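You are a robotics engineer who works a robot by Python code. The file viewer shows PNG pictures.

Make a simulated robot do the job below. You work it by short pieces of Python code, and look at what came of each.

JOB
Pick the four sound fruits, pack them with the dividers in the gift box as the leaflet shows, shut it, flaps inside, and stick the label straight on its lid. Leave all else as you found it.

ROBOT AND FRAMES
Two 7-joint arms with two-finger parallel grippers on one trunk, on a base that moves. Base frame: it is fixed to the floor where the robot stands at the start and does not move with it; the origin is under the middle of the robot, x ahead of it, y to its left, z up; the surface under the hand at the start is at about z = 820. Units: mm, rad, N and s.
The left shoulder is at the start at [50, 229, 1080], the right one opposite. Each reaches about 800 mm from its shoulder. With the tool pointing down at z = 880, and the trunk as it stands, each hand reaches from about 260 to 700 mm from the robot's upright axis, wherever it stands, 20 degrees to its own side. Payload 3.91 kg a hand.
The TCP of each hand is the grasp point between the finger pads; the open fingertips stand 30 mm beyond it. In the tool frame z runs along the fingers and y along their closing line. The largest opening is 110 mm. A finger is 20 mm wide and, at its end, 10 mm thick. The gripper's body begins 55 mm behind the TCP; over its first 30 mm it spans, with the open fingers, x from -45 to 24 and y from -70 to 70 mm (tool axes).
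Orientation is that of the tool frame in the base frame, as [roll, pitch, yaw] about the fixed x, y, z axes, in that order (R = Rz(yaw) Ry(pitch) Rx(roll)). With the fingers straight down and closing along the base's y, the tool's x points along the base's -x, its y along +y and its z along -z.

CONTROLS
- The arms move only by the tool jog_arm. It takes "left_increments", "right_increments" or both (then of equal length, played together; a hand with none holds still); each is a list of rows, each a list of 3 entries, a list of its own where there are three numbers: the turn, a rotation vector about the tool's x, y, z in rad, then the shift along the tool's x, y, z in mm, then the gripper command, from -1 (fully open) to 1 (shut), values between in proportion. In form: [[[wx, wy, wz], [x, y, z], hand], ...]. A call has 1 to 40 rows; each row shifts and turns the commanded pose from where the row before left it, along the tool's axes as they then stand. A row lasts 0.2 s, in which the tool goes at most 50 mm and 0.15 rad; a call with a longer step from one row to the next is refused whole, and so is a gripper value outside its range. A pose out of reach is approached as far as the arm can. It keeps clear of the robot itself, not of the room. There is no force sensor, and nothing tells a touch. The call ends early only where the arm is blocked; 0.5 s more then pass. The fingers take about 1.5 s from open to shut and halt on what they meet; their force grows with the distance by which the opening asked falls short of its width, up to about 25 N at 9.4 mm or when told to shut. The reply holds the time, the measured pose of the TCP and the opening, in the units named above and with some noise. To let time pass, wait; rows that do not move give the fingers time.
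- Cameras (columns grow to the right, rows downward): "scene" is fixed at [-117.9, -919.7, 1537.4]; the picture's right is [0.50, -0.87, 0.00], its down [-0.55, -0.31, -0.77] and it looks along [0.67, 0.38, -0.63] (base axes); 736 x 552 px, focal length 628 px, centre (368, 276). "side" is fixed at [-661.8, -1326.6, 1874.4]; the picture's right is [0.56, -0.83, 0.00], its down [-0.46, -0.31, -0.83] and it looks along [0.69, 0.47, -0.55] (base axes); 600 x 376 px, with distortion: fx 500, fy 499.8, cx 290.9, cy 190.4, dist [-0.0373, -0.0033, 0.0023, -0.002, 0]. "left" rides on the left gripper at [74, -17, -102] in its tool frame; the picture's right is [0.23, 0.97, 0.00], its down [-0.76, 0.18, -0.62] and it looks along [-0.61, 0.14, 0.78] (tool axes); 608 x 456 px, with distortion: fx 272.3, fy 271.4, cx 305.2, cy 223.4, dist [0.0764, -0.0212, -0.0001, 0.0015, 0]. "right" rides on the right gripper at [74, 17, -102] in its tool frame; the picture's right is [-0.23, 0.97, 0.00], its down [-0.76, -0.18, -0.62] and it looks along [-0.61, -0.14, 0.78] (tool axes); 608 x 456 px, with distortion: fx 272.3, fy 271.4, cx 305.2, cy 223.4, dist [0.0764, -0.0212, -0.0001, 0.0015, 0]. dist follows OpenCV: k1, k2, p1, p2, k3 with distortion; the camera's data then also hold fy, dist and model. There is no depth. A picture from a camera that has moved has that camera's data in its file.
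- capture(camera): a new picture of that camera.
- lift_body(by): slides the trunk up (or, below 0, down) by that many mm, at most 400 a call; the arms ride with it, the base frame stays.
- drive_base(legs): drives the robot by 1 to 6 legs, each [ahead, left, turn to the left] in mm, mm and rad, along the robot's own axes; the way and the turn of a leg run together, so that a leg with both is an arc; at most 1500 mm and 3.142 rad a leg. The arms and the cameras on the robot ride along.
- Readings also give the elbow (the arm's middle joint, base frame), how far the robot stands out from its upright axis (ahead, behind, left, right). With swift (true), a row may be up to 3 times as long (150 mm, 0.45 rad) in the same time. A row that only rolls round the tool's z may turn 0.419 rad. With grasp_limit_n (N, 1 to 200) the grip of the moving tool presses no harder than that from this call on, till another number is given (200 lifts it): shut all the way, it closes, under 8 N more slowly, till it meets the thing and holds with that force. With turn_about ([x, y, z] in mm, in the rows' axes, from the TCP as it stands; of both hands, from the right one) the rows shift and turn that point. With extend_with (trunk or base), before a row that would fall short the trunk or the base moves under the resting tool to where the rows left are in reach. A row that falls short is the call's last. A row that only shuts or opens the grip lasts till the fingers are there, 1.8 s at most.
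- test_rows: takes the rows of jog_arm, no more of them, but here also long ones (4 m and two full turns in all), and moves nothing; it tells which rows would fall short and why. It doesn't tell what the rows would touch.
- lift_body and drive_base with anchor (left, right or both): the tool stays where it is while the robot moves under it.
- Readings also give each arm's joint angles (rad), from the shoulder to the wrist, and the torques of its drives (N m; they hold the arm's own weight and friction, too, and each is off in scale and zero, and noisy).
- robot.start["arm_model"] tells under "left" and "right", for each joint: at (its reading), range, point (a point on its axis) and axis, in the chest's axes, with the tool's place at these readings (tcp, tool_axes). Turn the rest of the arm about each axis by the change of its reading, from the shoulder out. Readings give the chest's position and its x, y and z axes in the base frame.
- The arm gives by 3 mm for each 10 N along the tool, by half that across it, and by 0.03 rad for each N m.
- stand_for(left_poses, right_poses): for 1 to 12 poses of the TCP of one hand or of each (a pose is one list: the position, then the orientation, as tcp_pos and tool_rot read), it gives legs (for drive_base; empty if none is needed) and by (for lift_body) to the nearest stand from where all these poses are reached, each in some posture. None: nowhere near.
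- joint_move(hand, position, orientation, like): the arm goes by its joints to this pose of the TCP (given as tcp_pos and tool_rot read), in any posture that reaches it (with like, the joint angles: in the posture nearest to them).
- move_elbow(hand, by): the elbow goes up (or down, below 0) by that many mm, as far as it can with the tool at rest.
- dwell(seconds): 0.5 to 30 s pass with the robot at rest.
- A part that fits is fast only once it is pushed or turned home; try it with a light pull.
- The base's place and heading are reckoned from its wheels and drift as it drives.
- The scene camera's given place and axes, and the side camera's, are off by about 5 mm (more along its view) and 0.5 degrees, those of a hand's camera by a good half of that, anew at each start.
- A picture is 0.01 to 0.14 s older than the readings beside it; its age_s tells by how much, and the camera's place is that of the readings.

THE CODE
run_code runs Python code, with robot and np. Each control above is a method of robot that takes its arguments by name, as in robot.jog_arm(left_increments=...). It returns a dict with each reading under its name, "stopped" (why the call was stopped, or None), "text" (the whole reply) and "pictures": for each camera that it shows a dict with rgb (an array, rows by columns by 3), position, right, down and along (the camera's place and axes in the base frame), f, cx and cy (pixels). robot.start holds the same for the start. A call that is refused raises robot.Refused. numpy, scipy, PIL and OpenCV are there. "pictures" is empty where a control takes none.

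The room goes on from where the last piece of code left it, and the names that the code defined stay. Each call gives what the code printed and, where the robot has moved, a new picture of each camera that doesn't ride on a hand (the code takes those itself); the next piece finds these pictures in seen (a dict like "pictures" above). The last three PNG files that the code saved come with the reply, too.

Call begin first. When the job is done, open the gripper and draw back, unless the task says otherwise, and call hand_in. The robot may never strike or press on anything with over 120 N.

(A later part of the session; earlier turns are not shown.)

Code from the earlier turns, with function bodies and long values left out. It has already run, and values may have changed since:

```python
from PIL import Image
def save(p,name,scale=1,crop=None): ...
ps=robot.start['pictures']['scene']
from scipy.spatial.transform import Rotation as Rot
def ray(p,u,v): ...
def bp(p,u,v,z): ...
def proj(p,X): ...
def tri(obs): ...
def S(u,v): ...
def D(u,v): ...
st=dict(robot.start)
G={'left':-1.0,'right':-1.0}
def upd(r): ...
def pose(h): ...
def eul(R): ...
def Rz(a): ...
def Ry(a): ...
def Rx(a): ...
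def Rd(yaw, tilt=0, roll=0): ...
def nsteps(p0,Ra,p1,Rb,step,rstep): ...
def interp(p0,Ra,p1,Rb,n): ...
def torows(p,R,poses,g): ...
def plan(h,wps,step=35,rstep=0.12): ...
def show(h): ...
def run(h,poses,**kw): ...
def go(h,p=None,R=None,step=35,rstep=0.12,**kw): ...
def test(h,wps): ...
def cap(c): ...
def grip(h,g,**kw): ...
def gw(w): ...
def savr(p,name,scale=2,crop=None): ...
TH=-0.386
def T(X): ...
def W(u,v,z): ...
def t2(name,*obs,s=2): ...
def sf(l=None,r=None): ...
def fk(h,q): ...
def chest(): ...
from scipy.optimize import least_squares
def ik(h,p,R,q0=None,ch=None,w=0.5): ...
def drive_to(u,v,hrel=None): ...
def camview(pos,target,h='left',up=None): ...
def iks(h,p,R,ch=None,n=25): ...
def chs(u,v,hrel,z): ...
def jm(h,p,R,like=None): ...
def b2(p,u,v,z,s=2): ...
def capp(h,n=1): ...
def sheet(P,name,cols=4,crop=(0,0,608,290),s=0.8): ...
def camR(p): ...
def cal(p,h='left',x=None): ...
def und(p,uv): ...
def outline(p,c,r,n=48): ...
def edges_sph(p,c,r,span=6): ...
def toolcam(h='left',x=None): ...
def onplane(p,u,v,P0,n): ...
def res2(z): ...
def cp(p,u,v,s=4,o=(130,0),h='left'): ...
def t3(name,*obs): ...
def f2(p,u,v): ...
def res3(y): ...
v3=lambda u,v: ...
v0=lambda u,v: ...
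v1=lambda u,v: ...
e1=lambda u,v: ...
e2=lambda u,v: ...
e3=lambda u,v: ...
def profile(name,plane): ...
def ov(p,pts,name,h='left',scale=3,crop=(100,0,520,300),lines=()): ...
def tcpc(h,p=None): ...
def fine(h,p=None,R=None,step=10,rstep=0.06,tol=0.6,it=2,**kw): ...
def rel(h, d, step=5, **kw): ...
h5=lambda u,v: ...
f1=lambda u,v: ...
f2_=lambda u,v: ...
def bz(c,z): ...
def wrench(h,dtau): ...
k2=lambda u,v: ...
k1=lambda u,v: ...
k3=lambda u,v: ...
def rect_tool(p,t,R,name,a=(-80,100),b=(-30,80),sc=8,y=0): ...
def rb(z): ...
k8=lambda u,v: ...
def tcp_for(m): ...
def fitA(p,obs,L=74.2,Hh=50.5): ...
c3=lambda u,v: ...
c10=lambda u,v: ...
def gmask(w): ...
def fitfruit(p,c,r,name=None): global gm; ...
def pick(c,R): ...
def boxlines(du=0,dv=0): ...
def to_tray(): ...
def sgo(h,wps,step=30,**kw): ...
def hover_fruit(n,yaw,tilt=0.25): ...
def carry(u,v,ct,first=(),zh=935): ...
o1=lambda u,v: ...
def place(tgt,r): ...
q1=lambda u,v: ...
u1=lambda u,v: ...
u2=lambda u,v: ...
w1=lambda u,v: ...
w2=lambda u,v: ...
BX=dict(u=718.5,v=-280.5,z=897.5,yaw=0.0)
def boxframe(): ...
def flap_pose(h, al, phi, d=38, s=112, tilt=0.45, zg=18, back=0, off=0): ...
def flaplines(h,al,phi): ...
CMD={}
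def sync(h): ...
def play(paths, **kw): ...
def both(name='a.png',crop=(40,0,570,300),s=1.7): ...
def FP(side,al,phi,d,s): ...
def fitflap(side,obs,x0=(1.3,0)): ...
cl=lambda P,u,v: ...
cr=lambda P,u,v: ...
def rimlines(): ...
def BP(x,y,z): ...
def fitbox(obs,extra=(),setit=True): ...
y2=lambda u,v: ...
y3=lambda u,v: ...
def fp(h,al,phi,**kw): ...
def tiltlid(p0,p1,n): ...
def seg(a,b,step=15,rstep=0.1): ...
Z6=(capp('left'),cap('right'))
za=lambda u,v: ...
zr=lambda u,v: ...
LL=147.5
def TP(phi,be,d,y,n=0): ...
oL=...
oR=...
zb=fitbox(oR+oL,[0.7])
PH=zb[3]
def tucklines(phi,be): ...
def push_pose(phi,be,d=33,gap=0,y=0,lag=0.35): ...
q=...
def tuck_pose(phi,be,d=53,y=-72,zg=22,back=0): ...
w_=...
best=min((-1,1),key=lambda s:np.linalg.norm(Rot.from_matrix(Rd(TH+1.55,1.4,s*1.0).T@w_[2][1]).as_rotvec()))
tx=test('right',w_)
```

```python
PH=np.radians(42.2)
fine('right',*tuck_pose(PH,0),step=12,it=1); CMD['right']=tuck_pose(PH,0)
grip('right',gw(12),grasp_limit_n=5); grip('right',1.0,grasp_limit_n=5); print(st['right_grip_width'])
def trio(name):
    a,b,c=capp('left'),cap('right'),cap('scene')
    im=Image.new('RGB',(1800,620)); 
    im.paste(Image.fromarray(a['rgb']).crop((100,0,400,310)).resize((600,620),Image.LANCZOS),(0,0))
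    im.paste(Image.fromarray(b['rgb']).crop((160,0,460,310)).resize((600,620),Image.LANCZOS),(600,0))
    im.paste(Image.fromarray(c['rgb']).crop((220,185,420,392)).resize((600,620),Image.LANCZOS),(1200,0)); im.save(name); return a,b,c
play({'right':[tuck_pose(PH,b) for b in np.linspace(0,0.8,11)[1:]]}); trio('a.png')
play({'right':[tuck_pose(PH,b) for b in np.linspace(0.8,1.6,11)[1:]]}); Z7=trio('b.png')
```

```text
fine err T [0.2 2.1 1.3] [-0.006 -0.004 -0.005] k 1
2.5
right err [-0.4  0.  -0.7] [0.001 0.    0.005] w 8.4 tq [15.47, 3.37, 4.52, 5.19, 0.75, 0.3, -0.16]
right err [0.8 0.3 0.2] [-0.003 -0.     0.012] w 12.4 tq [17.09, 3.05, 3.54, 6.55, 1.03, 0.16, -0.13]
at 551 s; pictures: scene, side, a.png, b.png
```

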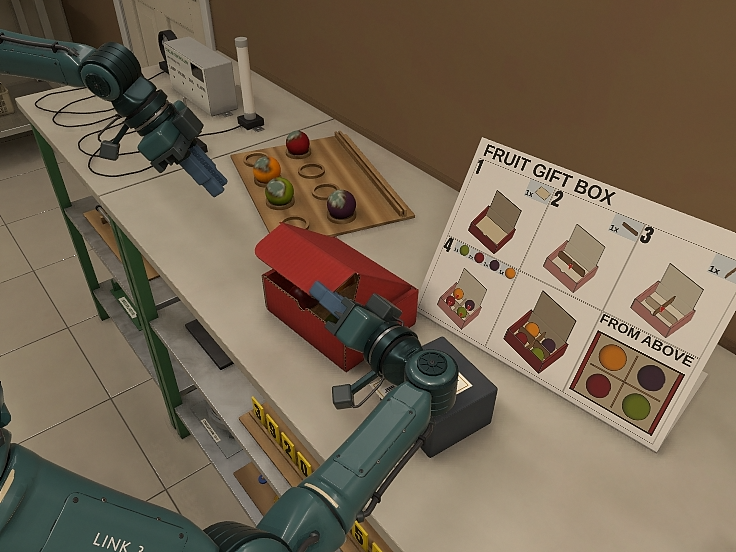

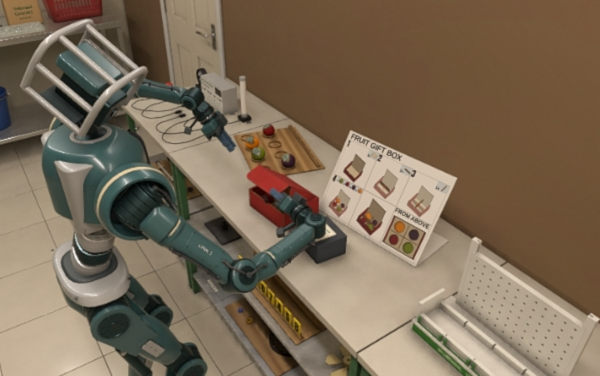

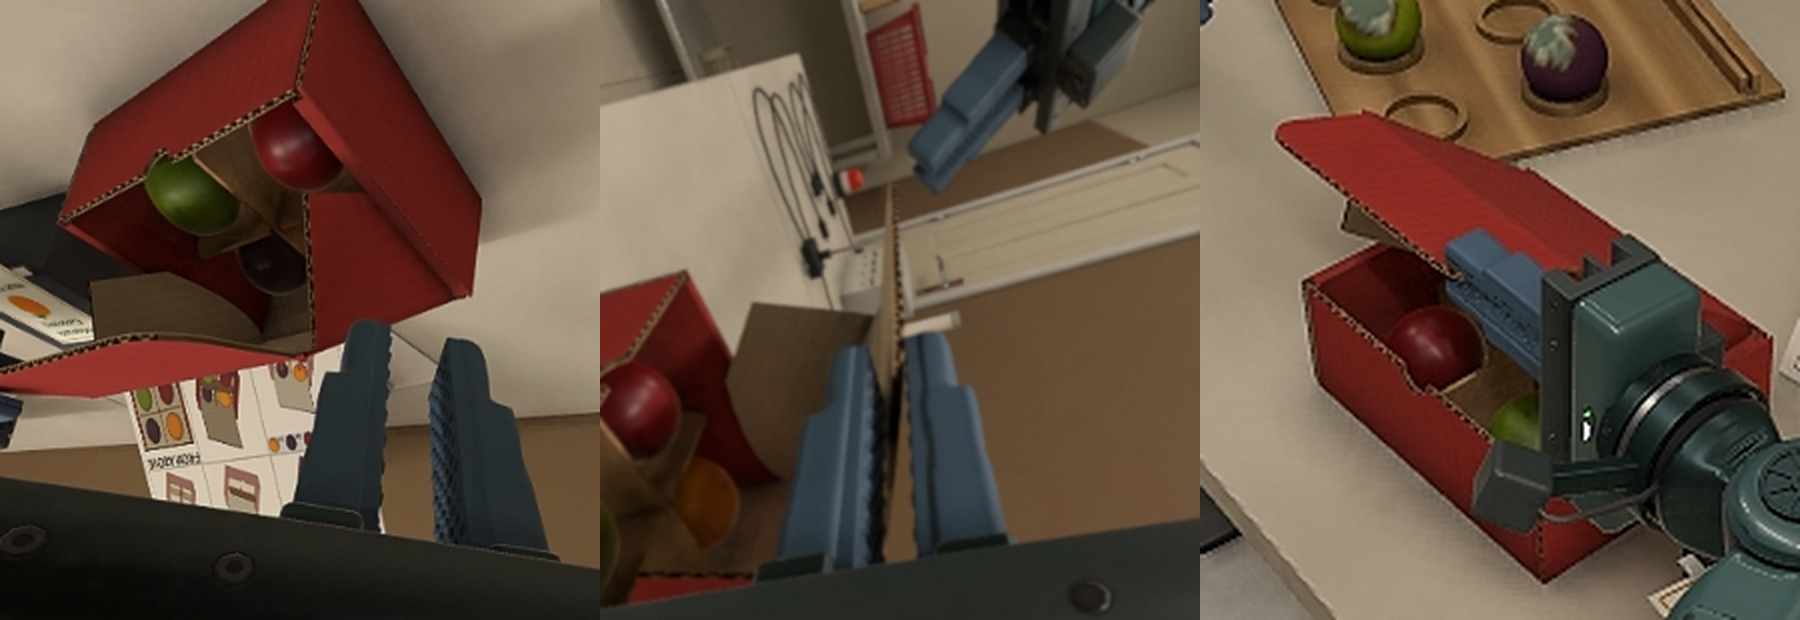

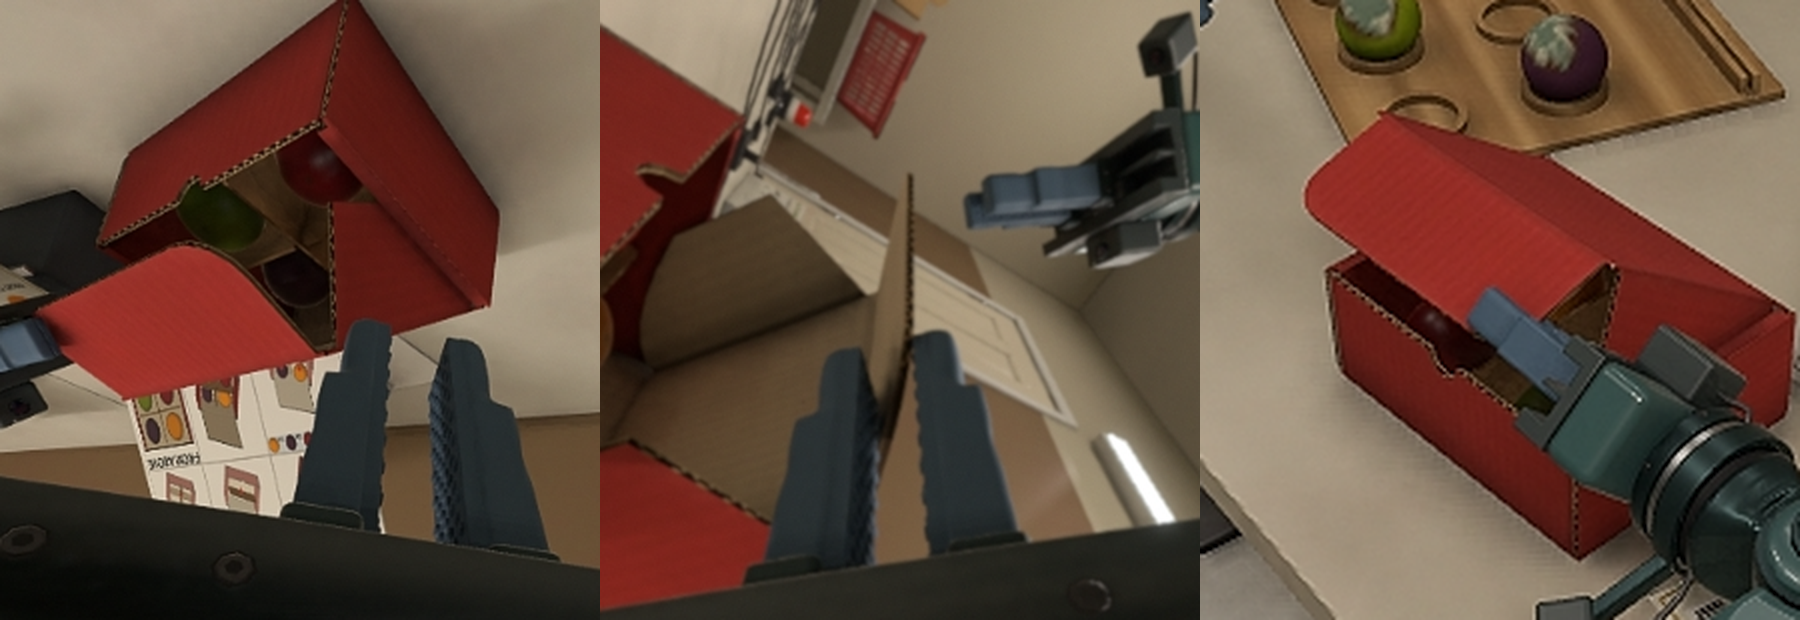

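```python
save(Z7[0],'a.png',3,(60,0,460,260)); save(Z7[2],'b.png',5,(230,200,480,400))
print(st['right_joint torques'])
```

```text
[17.05, 3.2, 3.39, 6.26, 1.12, 0.06, -0.13]
at 551 s; pictures: a.png, b.png
```

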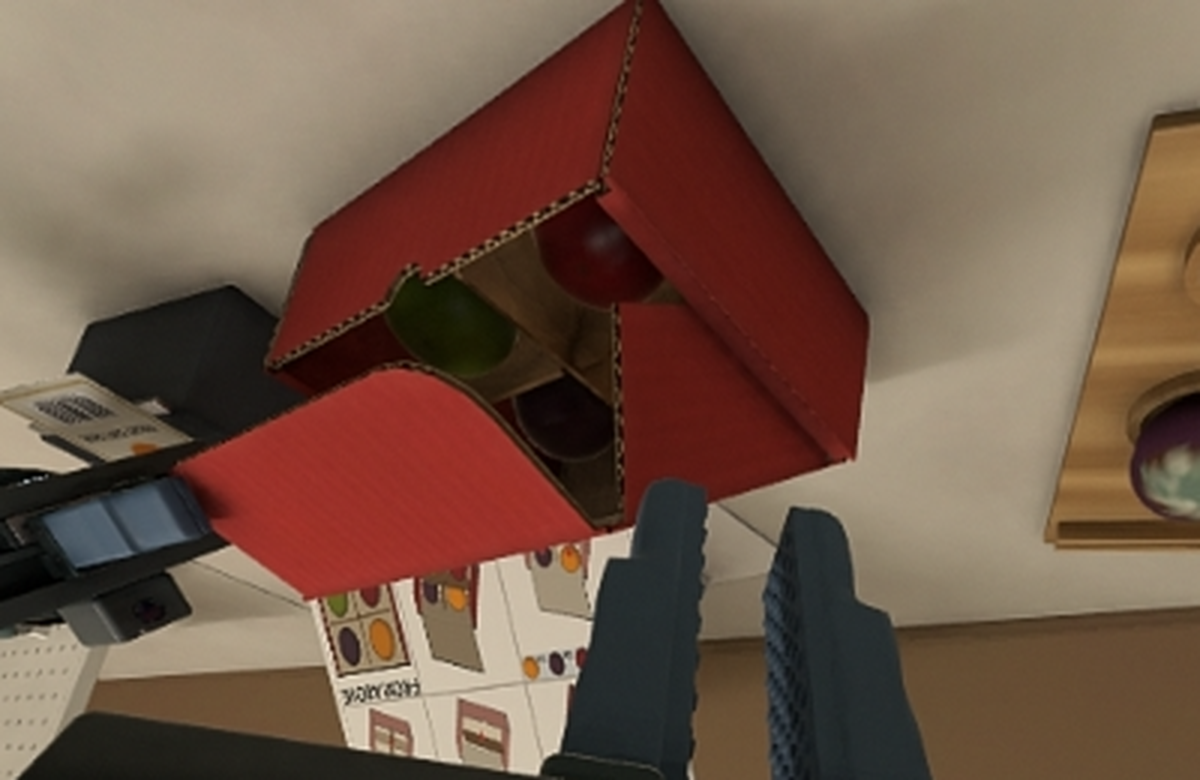

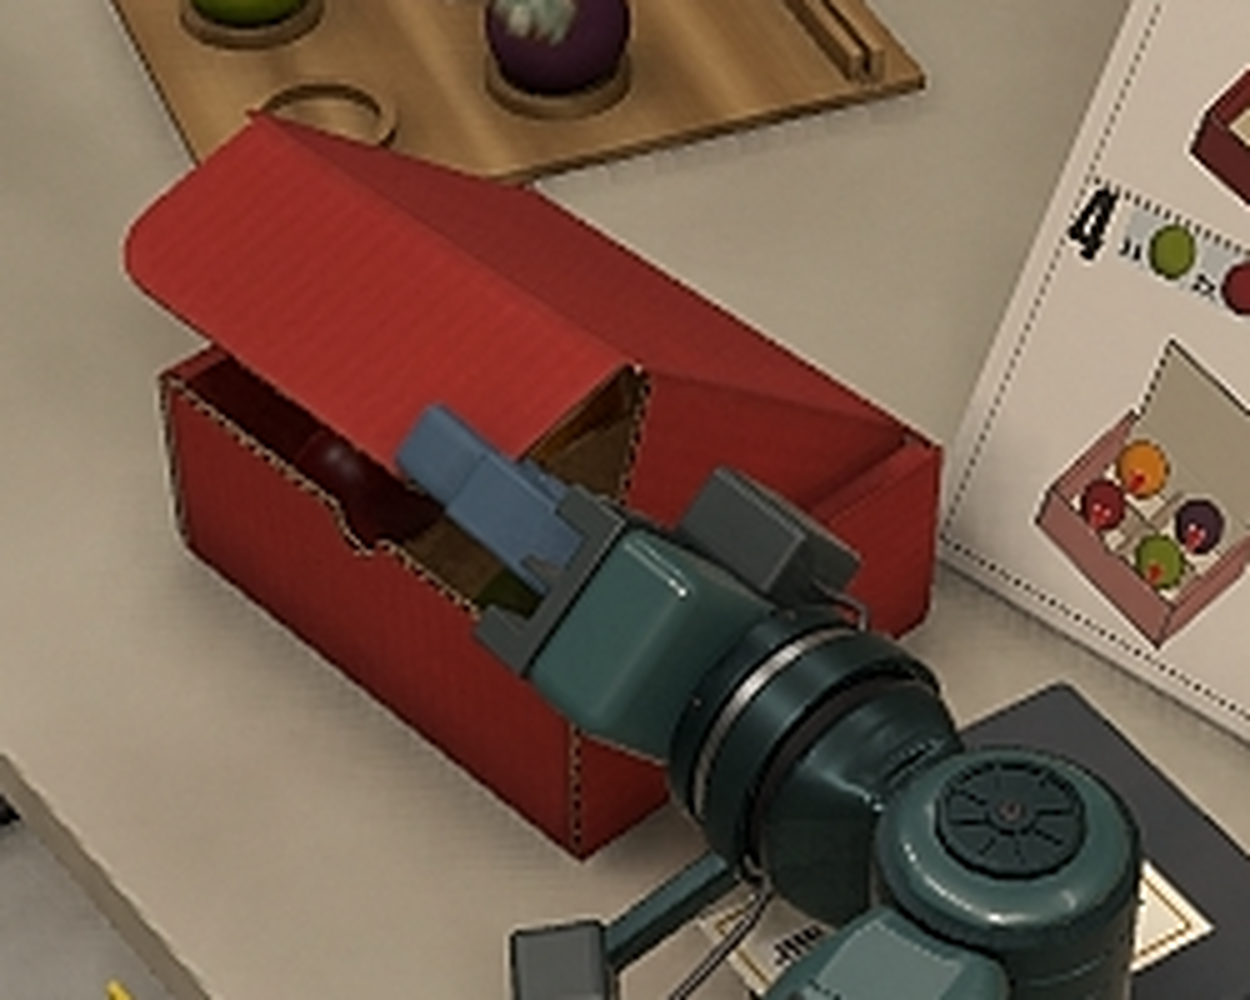

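```python
zl=lambda u,v: cp(Z7[0],u,v,3,(60,0))
oL=[(zl(264,368),lambda e:BP(-152.5,-99.7,-1.5)),(zl(612,181),lambda e:BP(-152.5,99.7,-1.5)),(zl(856,458),lambda e:BP(1.5,99.7,-1.5)),(zl(869,322),lambda e:BP(1.5,99.7,-78)),(zl(313,229),lambda e:BP(-152.5,-99.7,-78)),(zl(615,304),lambda e:FP('left',1.57,e[0],63.5,119)),(zl(305,599),lambda e:TP(e[0],e[1],0,-86,1.5)),(zl(600,526),lambda e:TP(e[0],e[1],0,86,1.5)),(zl(385,368),lambda e:TP(e[0],e[1],63,62,0))]
zb=fitbox(oL,[0.9,1.0]); ov(Z7[0],[],'a.png',lines=tucklines(zb[3],zb[4])+rimlines(),crop=(40,0,460,300))
print(T(BP(1.5,-99.7,-78)), T(bp(ps,414,309,820)))
t,R=tcpc('right',Z7[1]); O,Rb=boxframe(); Rt=Rb@Ry(-zb[3]-zb[4]); print('tip in tuck frame (n,y,d)',Rt.T@(t+30*R[:,2]-TP(zb[3],zb[4],0,0)))
```

```text
box [ 751.8 -267.7] 0.0959 extra deg [53.8 52.6] [ 0.6  1.3 -0.8  0.4 -0.9  0.9  0.  -2.7  0.4 -0.6 -0.5 -1.1 -1.3 -1.4
  0.4 -0.   1.6  1.2]
[ 762.8 -366.8  819.5] [ 784.9 -324.8  820. ]
tip in tuck frame (n,y,d) [ -0.028 -59.48   51.047]
at 551 s; pictures: a.png
```

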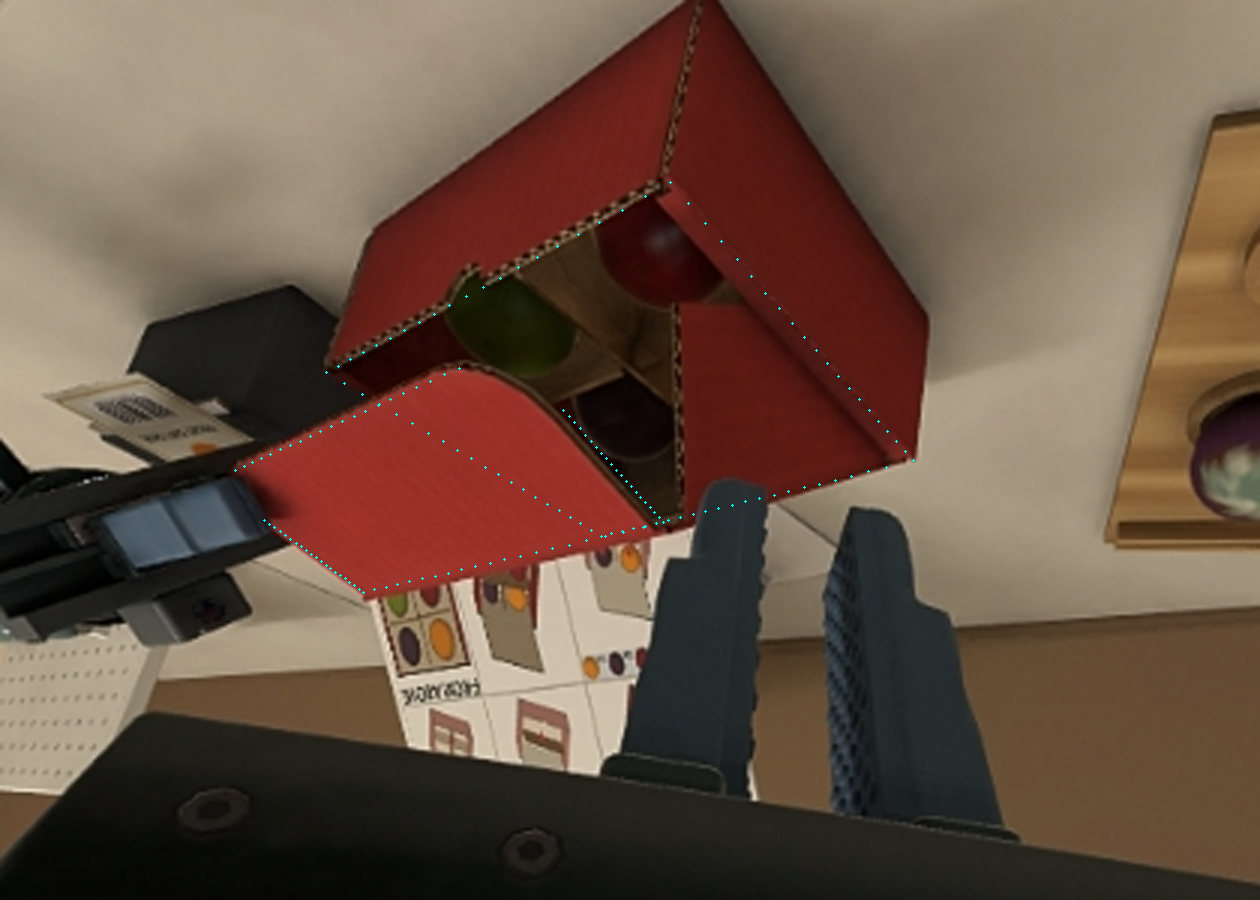

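```python
def tk(u,v,yaw,phi,be,d=51,y=-67.5,**kw):
    old=dict(BX); BX.update(u=u,v=v,yaw=yaw); r=tuck_pose(phi,be,d=d,y=y,**kw); BX.update(old); return r
s0_=np.array([751.8,-267.7,0.0959,zb[3],zb[4]]); a_=tk(*s0_); print(T(a_[0]),T(CMD['right'][0]))
play({'right':seg(CMD['right'],a_,5,0.06)})
grip('right',1.0,grasp_limit_n=200); print(st['right_grip_width'],st['right_joint torques']); trio('a.png')
s1_=np.array([722,-277,0.01,np.radians(50),np.radians(72)])
play({'right':[tk(*(s0_+(s1_-s0_)*t)) for t in np.linspace(0,1,15)[1:]]}); Z8=trio('b.png')
```

```text
[ 593.3 -372.9  970.3] [ 590.4 -373.4  970. ]
right err [ 1.7 -0.4  1.4] [-0.    -0.004  0.003] w 3.8 tq [16.37, 1.88, 3.28, 5.47, 0.81, 0.12, -0.07]
2.1 [17.44, 2.01, 4.17, 5.75, 1.29, -0.05, -0.09]
right err [ 1.4 -0.5 -0.1] [ 0.006 -0.005  0.01 ] w 2.0 tq [14.94, 2.21, 3.54, 6.89, 1.12, -0.1, -0.23]
at 558 s; pictures: scene, side, a.png, b.png
```

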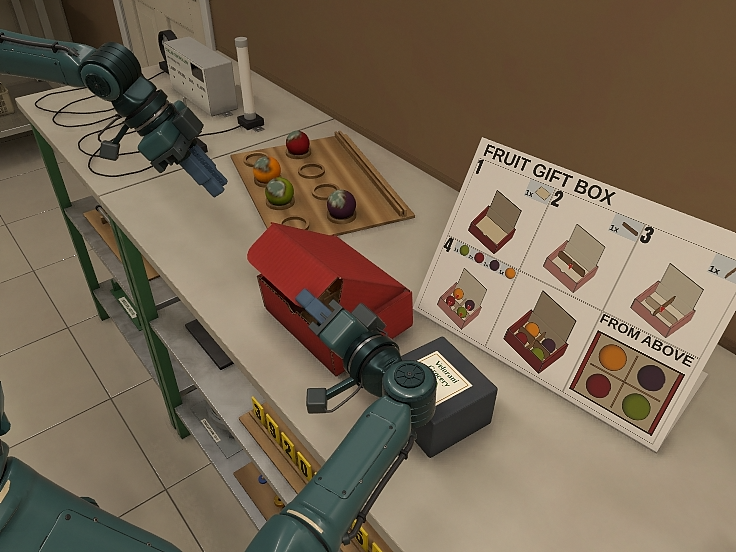

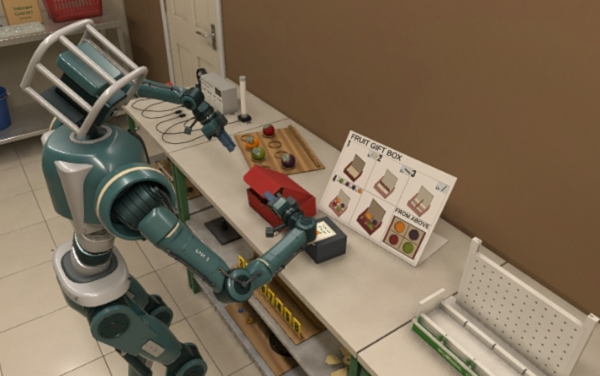

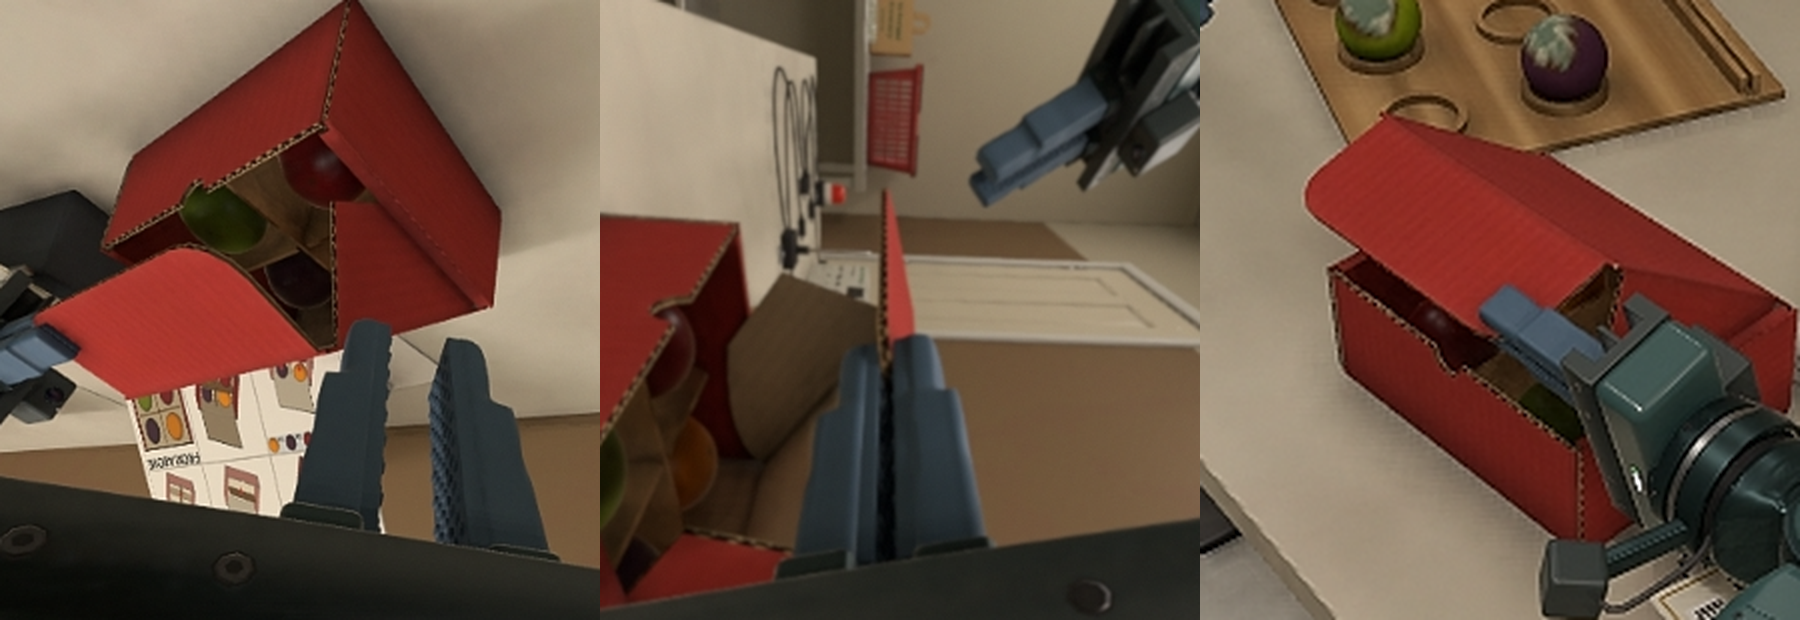

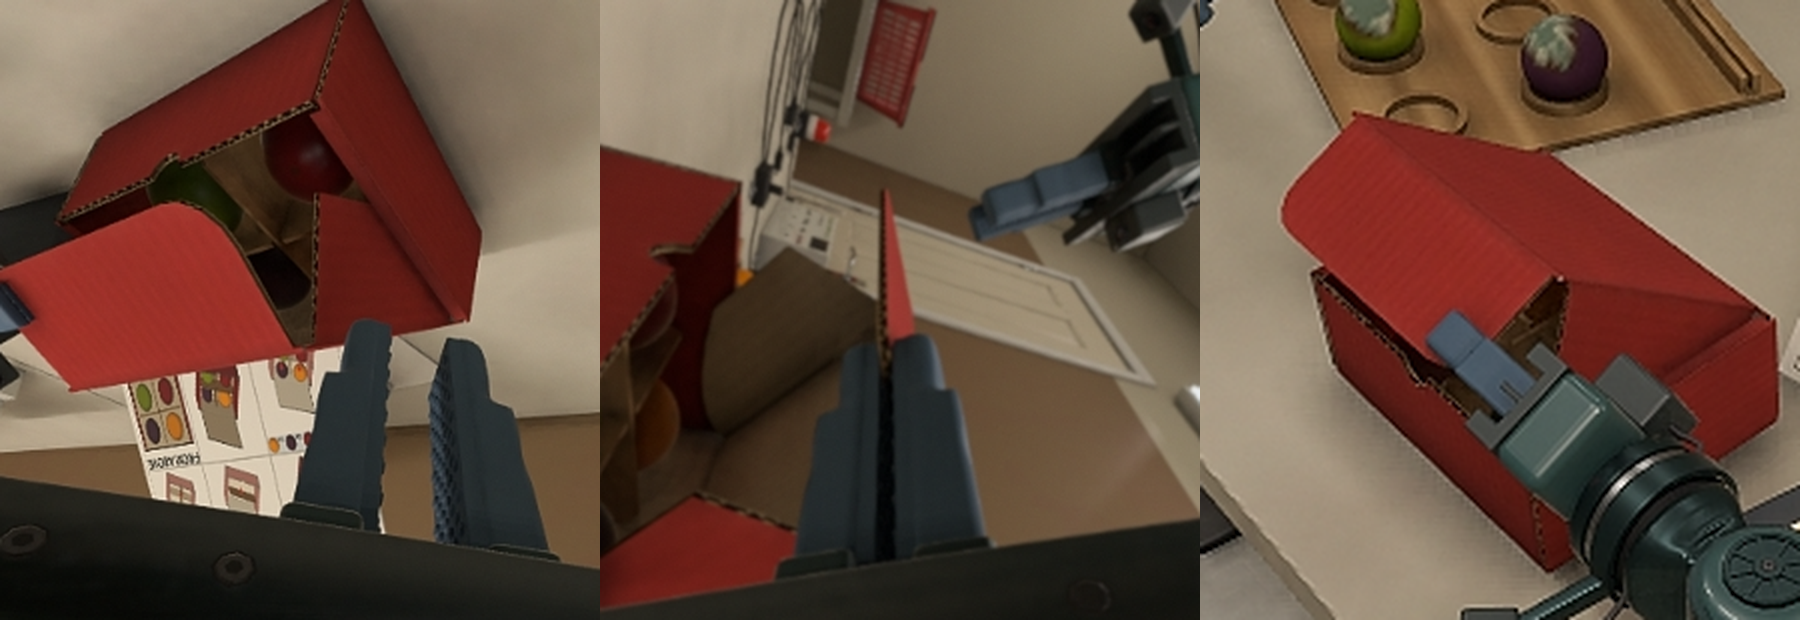

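```python
import inspect
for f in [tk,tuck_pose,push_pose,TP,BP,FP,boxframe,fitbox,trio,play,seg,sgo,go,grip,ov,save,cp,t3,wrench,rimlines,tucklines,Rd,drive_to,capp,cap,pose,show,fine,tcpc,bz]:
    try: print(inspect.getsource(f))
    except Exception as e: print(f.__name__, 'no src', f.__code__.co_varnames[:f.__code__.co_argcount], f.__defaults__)
print(BX)
show()
```

```text
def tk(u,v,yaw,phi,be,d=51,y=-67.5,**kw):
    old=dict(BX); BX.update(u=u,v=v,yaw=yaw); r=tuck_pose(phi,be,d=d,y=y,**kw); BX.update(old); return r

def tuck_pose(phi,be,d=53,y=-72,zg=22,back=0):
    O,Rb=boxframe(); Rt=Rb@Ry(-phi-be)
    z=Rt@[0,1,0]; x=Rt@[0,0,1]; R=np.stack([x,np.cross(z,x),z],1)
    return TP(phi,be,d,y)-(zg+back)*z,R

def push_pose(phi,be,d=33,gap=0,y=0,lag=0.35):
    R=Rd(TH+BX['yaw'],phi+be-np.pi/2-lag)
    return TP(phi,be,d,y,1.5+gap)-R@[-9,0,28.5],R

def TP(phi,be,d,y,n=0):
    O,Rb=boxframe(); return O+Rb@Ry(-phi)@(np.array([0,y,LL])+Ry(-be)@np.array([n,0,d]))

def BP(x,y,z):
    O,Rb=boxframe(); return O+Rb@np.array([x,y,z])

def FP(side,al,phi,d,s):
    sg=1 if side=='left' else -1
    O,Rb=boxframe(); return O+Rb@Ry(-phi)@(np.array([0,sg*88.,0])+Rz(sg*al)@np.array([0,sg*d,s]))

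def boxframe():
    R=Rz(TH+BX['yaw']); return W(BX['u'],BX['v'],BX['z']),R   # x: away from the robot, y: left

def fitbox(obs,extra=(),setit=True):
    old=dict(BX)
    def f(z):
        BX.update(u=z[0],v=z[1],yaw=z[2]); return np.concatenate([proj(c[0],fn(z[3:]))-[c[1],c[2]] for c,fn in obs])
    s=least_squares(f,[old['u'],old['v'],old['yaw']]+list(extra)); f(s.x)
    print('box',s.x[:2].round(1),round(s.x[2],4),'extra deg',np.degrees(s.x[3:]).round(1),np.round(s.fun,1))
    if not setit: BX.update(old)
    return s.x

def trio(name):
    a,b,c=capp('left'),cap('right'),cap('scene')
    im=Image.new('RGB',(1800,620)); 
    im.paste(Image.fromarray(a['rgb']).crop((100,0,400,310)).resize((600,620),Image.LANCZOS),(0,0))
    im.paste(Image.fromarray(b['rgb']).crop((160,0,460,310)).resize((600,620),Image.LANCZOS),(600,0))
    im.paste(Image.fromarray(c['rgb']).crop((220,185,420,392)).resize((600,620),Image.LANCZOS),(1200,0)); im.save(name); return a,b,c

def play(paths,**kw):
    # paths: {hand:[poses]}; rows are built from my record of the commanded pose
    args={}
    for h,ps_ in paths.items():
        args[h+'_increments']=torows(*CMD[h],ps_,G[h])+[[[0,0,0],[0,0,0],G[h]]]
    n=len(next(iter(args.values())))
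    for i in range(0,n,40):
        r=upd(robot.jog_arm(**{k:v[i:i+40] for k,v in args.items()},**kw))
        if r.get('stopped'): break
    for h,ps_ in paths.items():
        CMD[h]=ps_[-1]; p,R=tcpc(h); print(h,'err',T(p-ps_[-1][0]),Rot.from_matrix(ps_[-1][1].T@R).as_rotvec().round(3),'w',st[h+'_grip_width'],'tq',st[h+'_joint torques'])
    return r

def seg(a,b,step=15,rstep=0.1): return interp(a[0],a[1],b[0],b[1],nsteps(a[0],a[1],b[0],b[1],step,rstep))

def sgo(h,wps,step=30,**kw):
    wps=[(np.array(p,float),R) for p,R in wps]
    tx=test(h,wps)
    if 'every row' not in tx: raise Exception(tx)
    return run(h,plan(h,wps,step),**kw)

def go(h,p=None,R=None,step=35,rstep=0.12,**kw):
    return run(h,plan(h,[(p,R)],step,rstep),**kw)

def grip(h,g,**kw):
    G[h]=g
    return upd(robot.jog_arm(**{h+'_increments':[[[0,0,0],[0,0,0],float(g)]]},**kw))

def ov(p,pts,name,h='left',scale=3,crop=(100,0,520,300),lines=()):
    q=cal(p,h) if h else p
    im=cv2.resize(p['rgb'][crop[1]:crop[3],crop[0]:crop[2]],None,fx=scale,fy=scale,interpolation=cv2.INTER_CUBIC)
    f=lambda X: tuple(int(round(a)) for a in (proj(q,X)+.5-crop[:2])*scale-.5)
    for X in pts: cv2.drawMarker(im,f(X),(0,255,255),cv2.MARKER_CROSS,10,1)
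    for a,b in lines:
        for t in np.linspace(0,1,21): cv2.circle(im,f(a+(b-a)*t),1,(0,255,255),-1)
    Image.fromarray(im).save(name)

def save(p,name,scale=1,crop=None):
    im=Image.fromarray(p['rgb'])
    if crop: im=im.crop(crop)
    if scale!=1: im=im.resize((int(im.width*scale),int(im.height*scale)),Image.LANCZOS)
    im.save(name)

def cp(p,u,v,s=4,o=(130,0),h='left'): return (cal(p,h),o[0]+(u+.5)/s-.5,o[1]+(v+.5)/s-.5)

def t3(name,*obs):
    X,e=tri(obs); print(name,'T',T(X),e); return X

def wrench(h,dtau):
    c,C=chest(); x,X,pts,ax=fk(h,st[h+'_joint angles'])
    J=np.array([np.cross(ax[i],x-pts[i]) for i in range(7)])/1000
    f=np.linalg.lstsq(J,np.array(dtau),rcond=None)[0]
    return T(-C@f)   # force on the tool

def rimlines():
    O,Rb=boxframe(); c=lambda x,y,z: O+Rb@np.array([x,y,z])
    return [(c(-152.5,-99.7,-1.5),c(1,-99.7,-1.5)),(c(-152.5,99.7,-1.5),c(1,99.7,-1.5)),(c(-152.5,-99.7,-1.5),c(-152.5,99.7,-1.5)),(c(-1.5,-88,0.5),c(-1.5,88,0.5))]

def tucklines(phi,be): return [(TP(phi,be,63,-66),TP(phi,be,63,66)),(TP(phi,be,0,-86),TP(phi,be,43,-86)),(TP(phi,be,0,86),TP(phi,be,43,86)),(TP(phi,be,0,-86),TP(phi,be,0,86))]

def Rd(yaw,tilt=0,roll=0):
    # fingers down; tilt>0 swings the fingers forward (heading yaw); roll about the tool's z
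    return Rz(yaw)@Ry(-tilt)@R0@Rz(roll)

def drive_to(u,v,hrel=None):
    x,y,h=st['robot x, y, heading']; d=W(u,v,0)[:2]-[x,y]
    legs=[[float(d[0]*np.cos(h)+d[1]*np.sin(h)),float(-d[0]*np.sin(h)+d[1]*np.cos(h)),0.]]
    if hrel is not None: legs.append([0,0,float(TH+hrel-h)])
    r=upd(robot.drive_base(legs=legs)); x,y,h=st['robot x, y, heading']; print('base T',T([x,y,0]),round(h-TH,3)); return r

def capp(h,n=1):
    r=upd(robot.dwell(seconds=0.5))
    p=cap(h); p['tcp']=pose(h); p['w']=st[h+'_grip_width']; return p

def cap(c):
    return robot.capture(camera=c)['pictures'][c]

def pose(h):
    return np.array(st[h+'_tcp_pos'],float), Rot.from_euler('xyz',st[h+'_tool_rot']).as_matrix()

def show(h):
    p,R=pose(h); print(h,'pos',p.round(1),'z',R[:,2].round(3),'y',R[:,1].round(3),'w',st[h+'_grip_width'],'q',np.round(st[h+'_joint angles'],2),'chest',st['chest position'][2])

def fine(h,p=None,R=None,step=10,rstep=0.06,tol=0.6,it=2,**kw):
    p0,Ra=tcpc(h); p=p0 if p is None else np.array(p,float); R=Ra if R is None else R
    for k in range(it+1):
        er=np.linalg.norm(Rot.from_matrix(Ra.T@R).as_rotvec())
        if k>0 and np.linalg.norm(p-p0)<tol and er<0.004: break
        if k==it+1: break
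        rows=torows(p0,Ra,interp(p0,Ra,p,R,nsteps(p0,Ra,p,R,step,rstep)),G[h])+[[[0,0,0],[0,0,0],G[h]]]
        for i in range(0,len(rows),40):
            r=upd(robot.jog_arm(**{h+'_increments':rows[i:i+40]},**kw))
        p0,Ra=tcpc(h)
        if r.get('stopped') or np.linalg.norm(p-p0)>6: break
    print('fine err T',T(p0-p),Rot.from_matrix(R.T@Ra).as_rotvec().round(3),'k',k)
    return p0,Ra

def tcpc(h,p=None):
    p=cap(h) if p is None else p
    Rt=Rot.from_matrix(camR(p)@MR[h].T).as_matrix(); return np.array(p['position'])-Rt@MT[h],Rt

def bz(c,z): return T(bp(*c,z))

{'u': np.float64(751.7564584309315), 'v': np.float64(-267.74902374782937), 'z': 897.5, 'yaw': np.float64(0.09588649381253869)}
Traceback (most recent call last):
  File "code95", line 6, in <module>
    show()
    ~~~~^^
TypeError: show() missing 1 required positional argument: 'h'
at 558 s; pictures: none, as the robot has not moved
```

```python
show('left'); show('right')
a=capp('left'); b=cap('right'); c=cap('scene')
BX.update(u=724,v=-277,yaw=0.0)
rad=np.radians
ov(a,[],'a.png','left',3,(100,0,520,300),lines=rimlines()+tucklines(rad(50),rad(72)))
save(a,'b.png',3,(100,0,520,300))
save(c,'c.png',3,(180,150,480,420))
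print(T(pose('right')[0]), st['right_grip_width'])
```

```text
left pos [ 481.5 -305.  1051.3] z [ 0.263 -0.501 -0.824] y [ 0.885  0.465 -0.   ] w 14.1 q [ 1.7   0.98 -1.7   1.98  1.45 -0.94  0.32] chest 1199.4
right pos [ 386.3 -556.5  965.9] z [ 0.375  0.927 -0.002] y [-0.481  0.196  0.855] w 2.0 q [ 0.52  0.5  -0.51  1.33  2.21 -1.24 -0.5 ] chest 1199.4
[ 567.4 -370.   965.9] 2.0
at 559 s; pictures: scene, side, a.png, b.png, c.png
```

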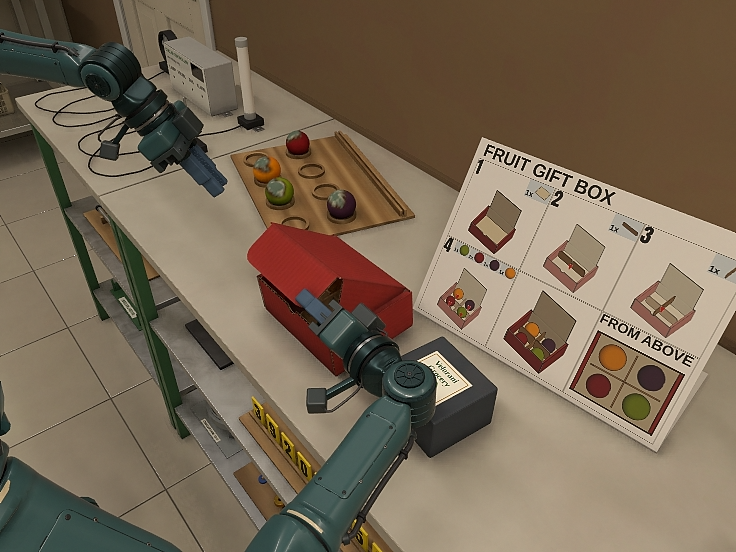

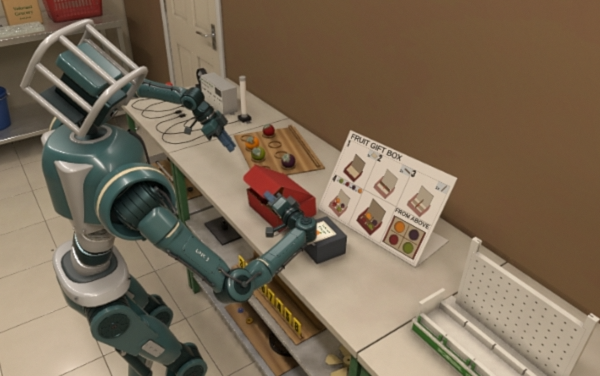

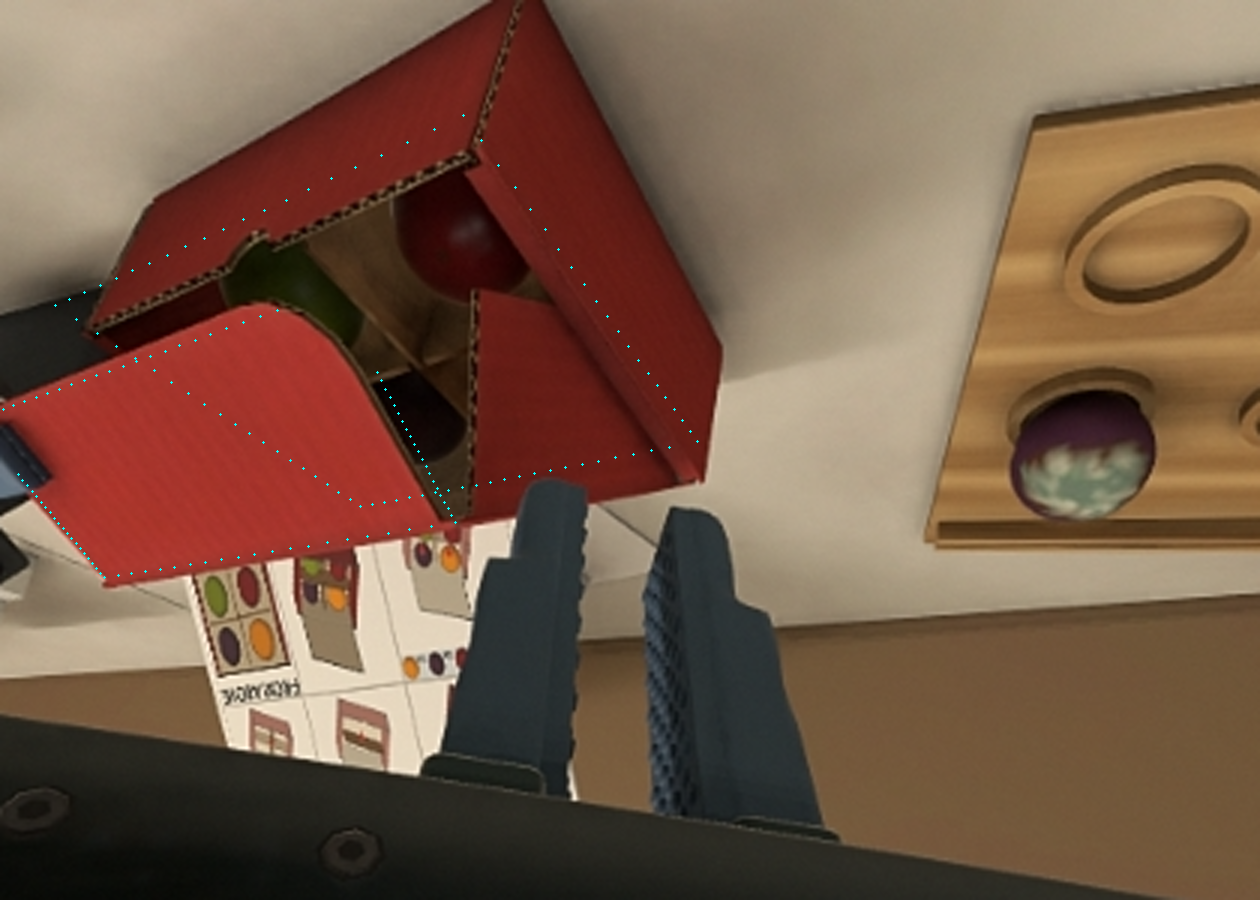

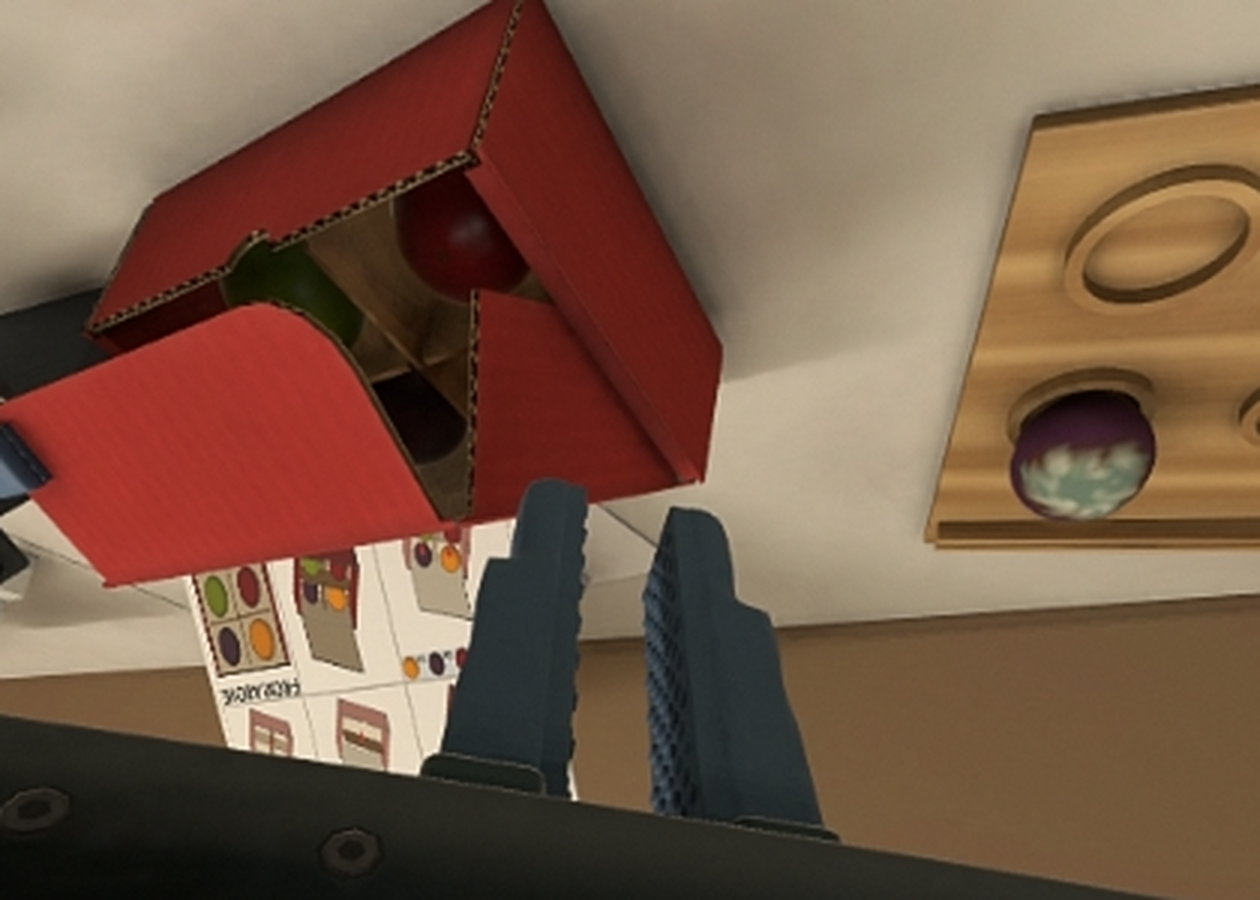

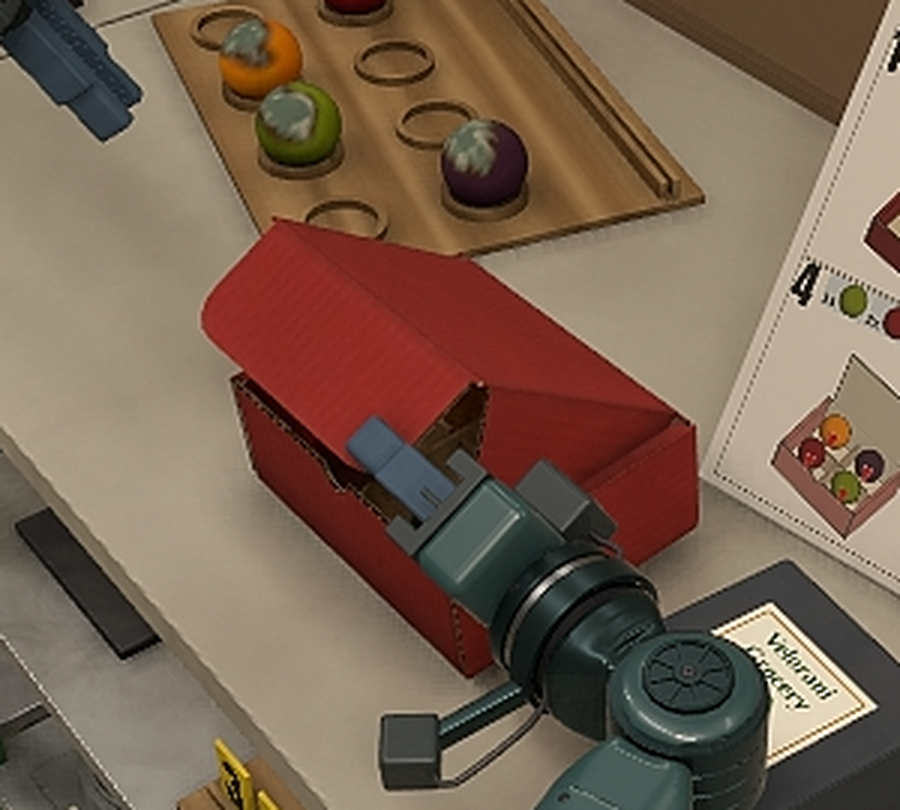

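```python
o=(100,0)
obs=[(cp(a,480,148,3,o),lambda e:BP(-152.5,99.7,-1.5)),(cp(a,87,331,3,o),lambda e:BP(-152.5,-99.7,-1.5)),
(cp(a,703,482,3,o),lambda e:BP(1.5,99.7,-1.5)),(cp(a,722,347,3,o),lambda e:BP(1.5,99.7,-78)),(cp(a,155,198,3,o),lambda e:BP(-152.5,-99.7,-78)),
(cp(a,475,291,3,o),lambda e:FP('left',1.57,e[0],63.5,119)),(cp(a,443,523,3,o),lambda e:TP(e[0],e[1],0,86,1.5)),(cp(a,105,585,3,o),lambda e:TP(e[0],e[1],0,-86,1.5)),
(cp(a,275,303,3,o),lambda e:TP(e[0],e[1],63,66,1.5))]
x=fitbox(obs,(rad(50),rad(72)))
ov(a,[],'a.png','left',3,(100,0,520,300),lines=rimlines()+tucklines(x[3],x[4]))
print(st['right_joint torques'])
```

```text
box [ 738.9 -283.4] 0.0097 extra deg [54.2 66.5] [ -2.3   7.3  -0.1   2.4  -2.   -6.8  -2.5 -10.2  -4.5  -3.4  -0.9  -1.3
   3.7  -3.1   5.2  -4.6   2.3   3.7]
[15.71, 2.08, 3.3, 6.69, 1.07, -0.18, -0.15]
at 559 s; pictures: a.png
```

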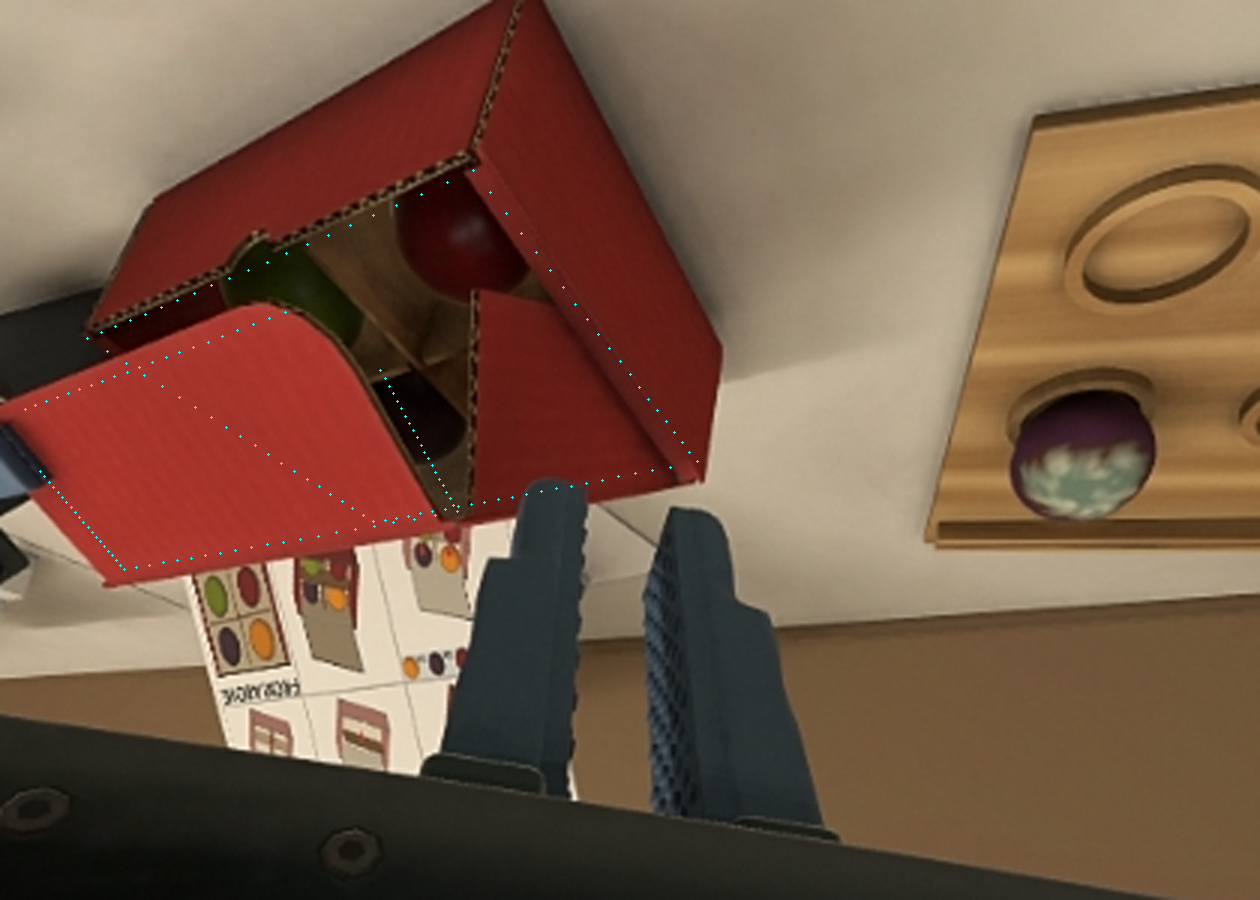

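```python
def boxframe():
    R=Rz(TH+BX['yaw']); O=W(BX['u'],BX['v'],BX['z'])
    pt=BX.get('pitch',0.); 
    if pt:
        piv=np.array([-152.5,0,-77.5]); Rp=Ry(-pt)   # pt>0: back lifted
        return O+R@(piv-Rp@piv),R@Rp
    return O,R
def fitbox2(obs,extra=(),setit=True):
    old=dict(BX)
    def f(z):
        BX.update(u=z[0],v=z[1],yaw=z[2],pitch=z[3]); return np.concatenate([proj(c[0],fn(z[4:]))-[c[1],c[2]] for c,fn in obs])
    s=least_squares(f,[old['u'],old['v'],old['yaw'],0.01]+list(extra)); f(s.x)
    print('box',s.x[:2].round(1),round(s.x[2],4),'pitch deg',np.degrees(s.x[3]).round(1),'extra deg',np.degrees(s.x[4:]).round(1),np.round(s.fun,1))
    if not setit: BX.clear(); BX.update(old)
    return s.x
x=fitbox2(obs,(rad(50),rad(72)))
ov(a,[],'a.png','left',3,(100,0,520,300),lines=rimlines()+tucklines(x[4],x[5]))
ov(c,[BP(1.5,-99.7,-78),BP(-152.5,-99.7,-78),BP(-152.5,99.7,-78)],'c.png',None,3,(180,150,480,420),lines=rimlines()+tucklines(x[4],x[5]))
```

```text
box [ 743.  -277.1] 0.0159 pitch deg 5.5 extra deg [51.5 69.6] [-0.2  1.   0.3 -0.2 -0.2  0.4  1.5 -1.   1.6 -1.5 -1.6  0.1  0.1 -0.1
 -0.9 -1.3  0.3  0.8]
at 559 s; pictures: a.png, c.png
```

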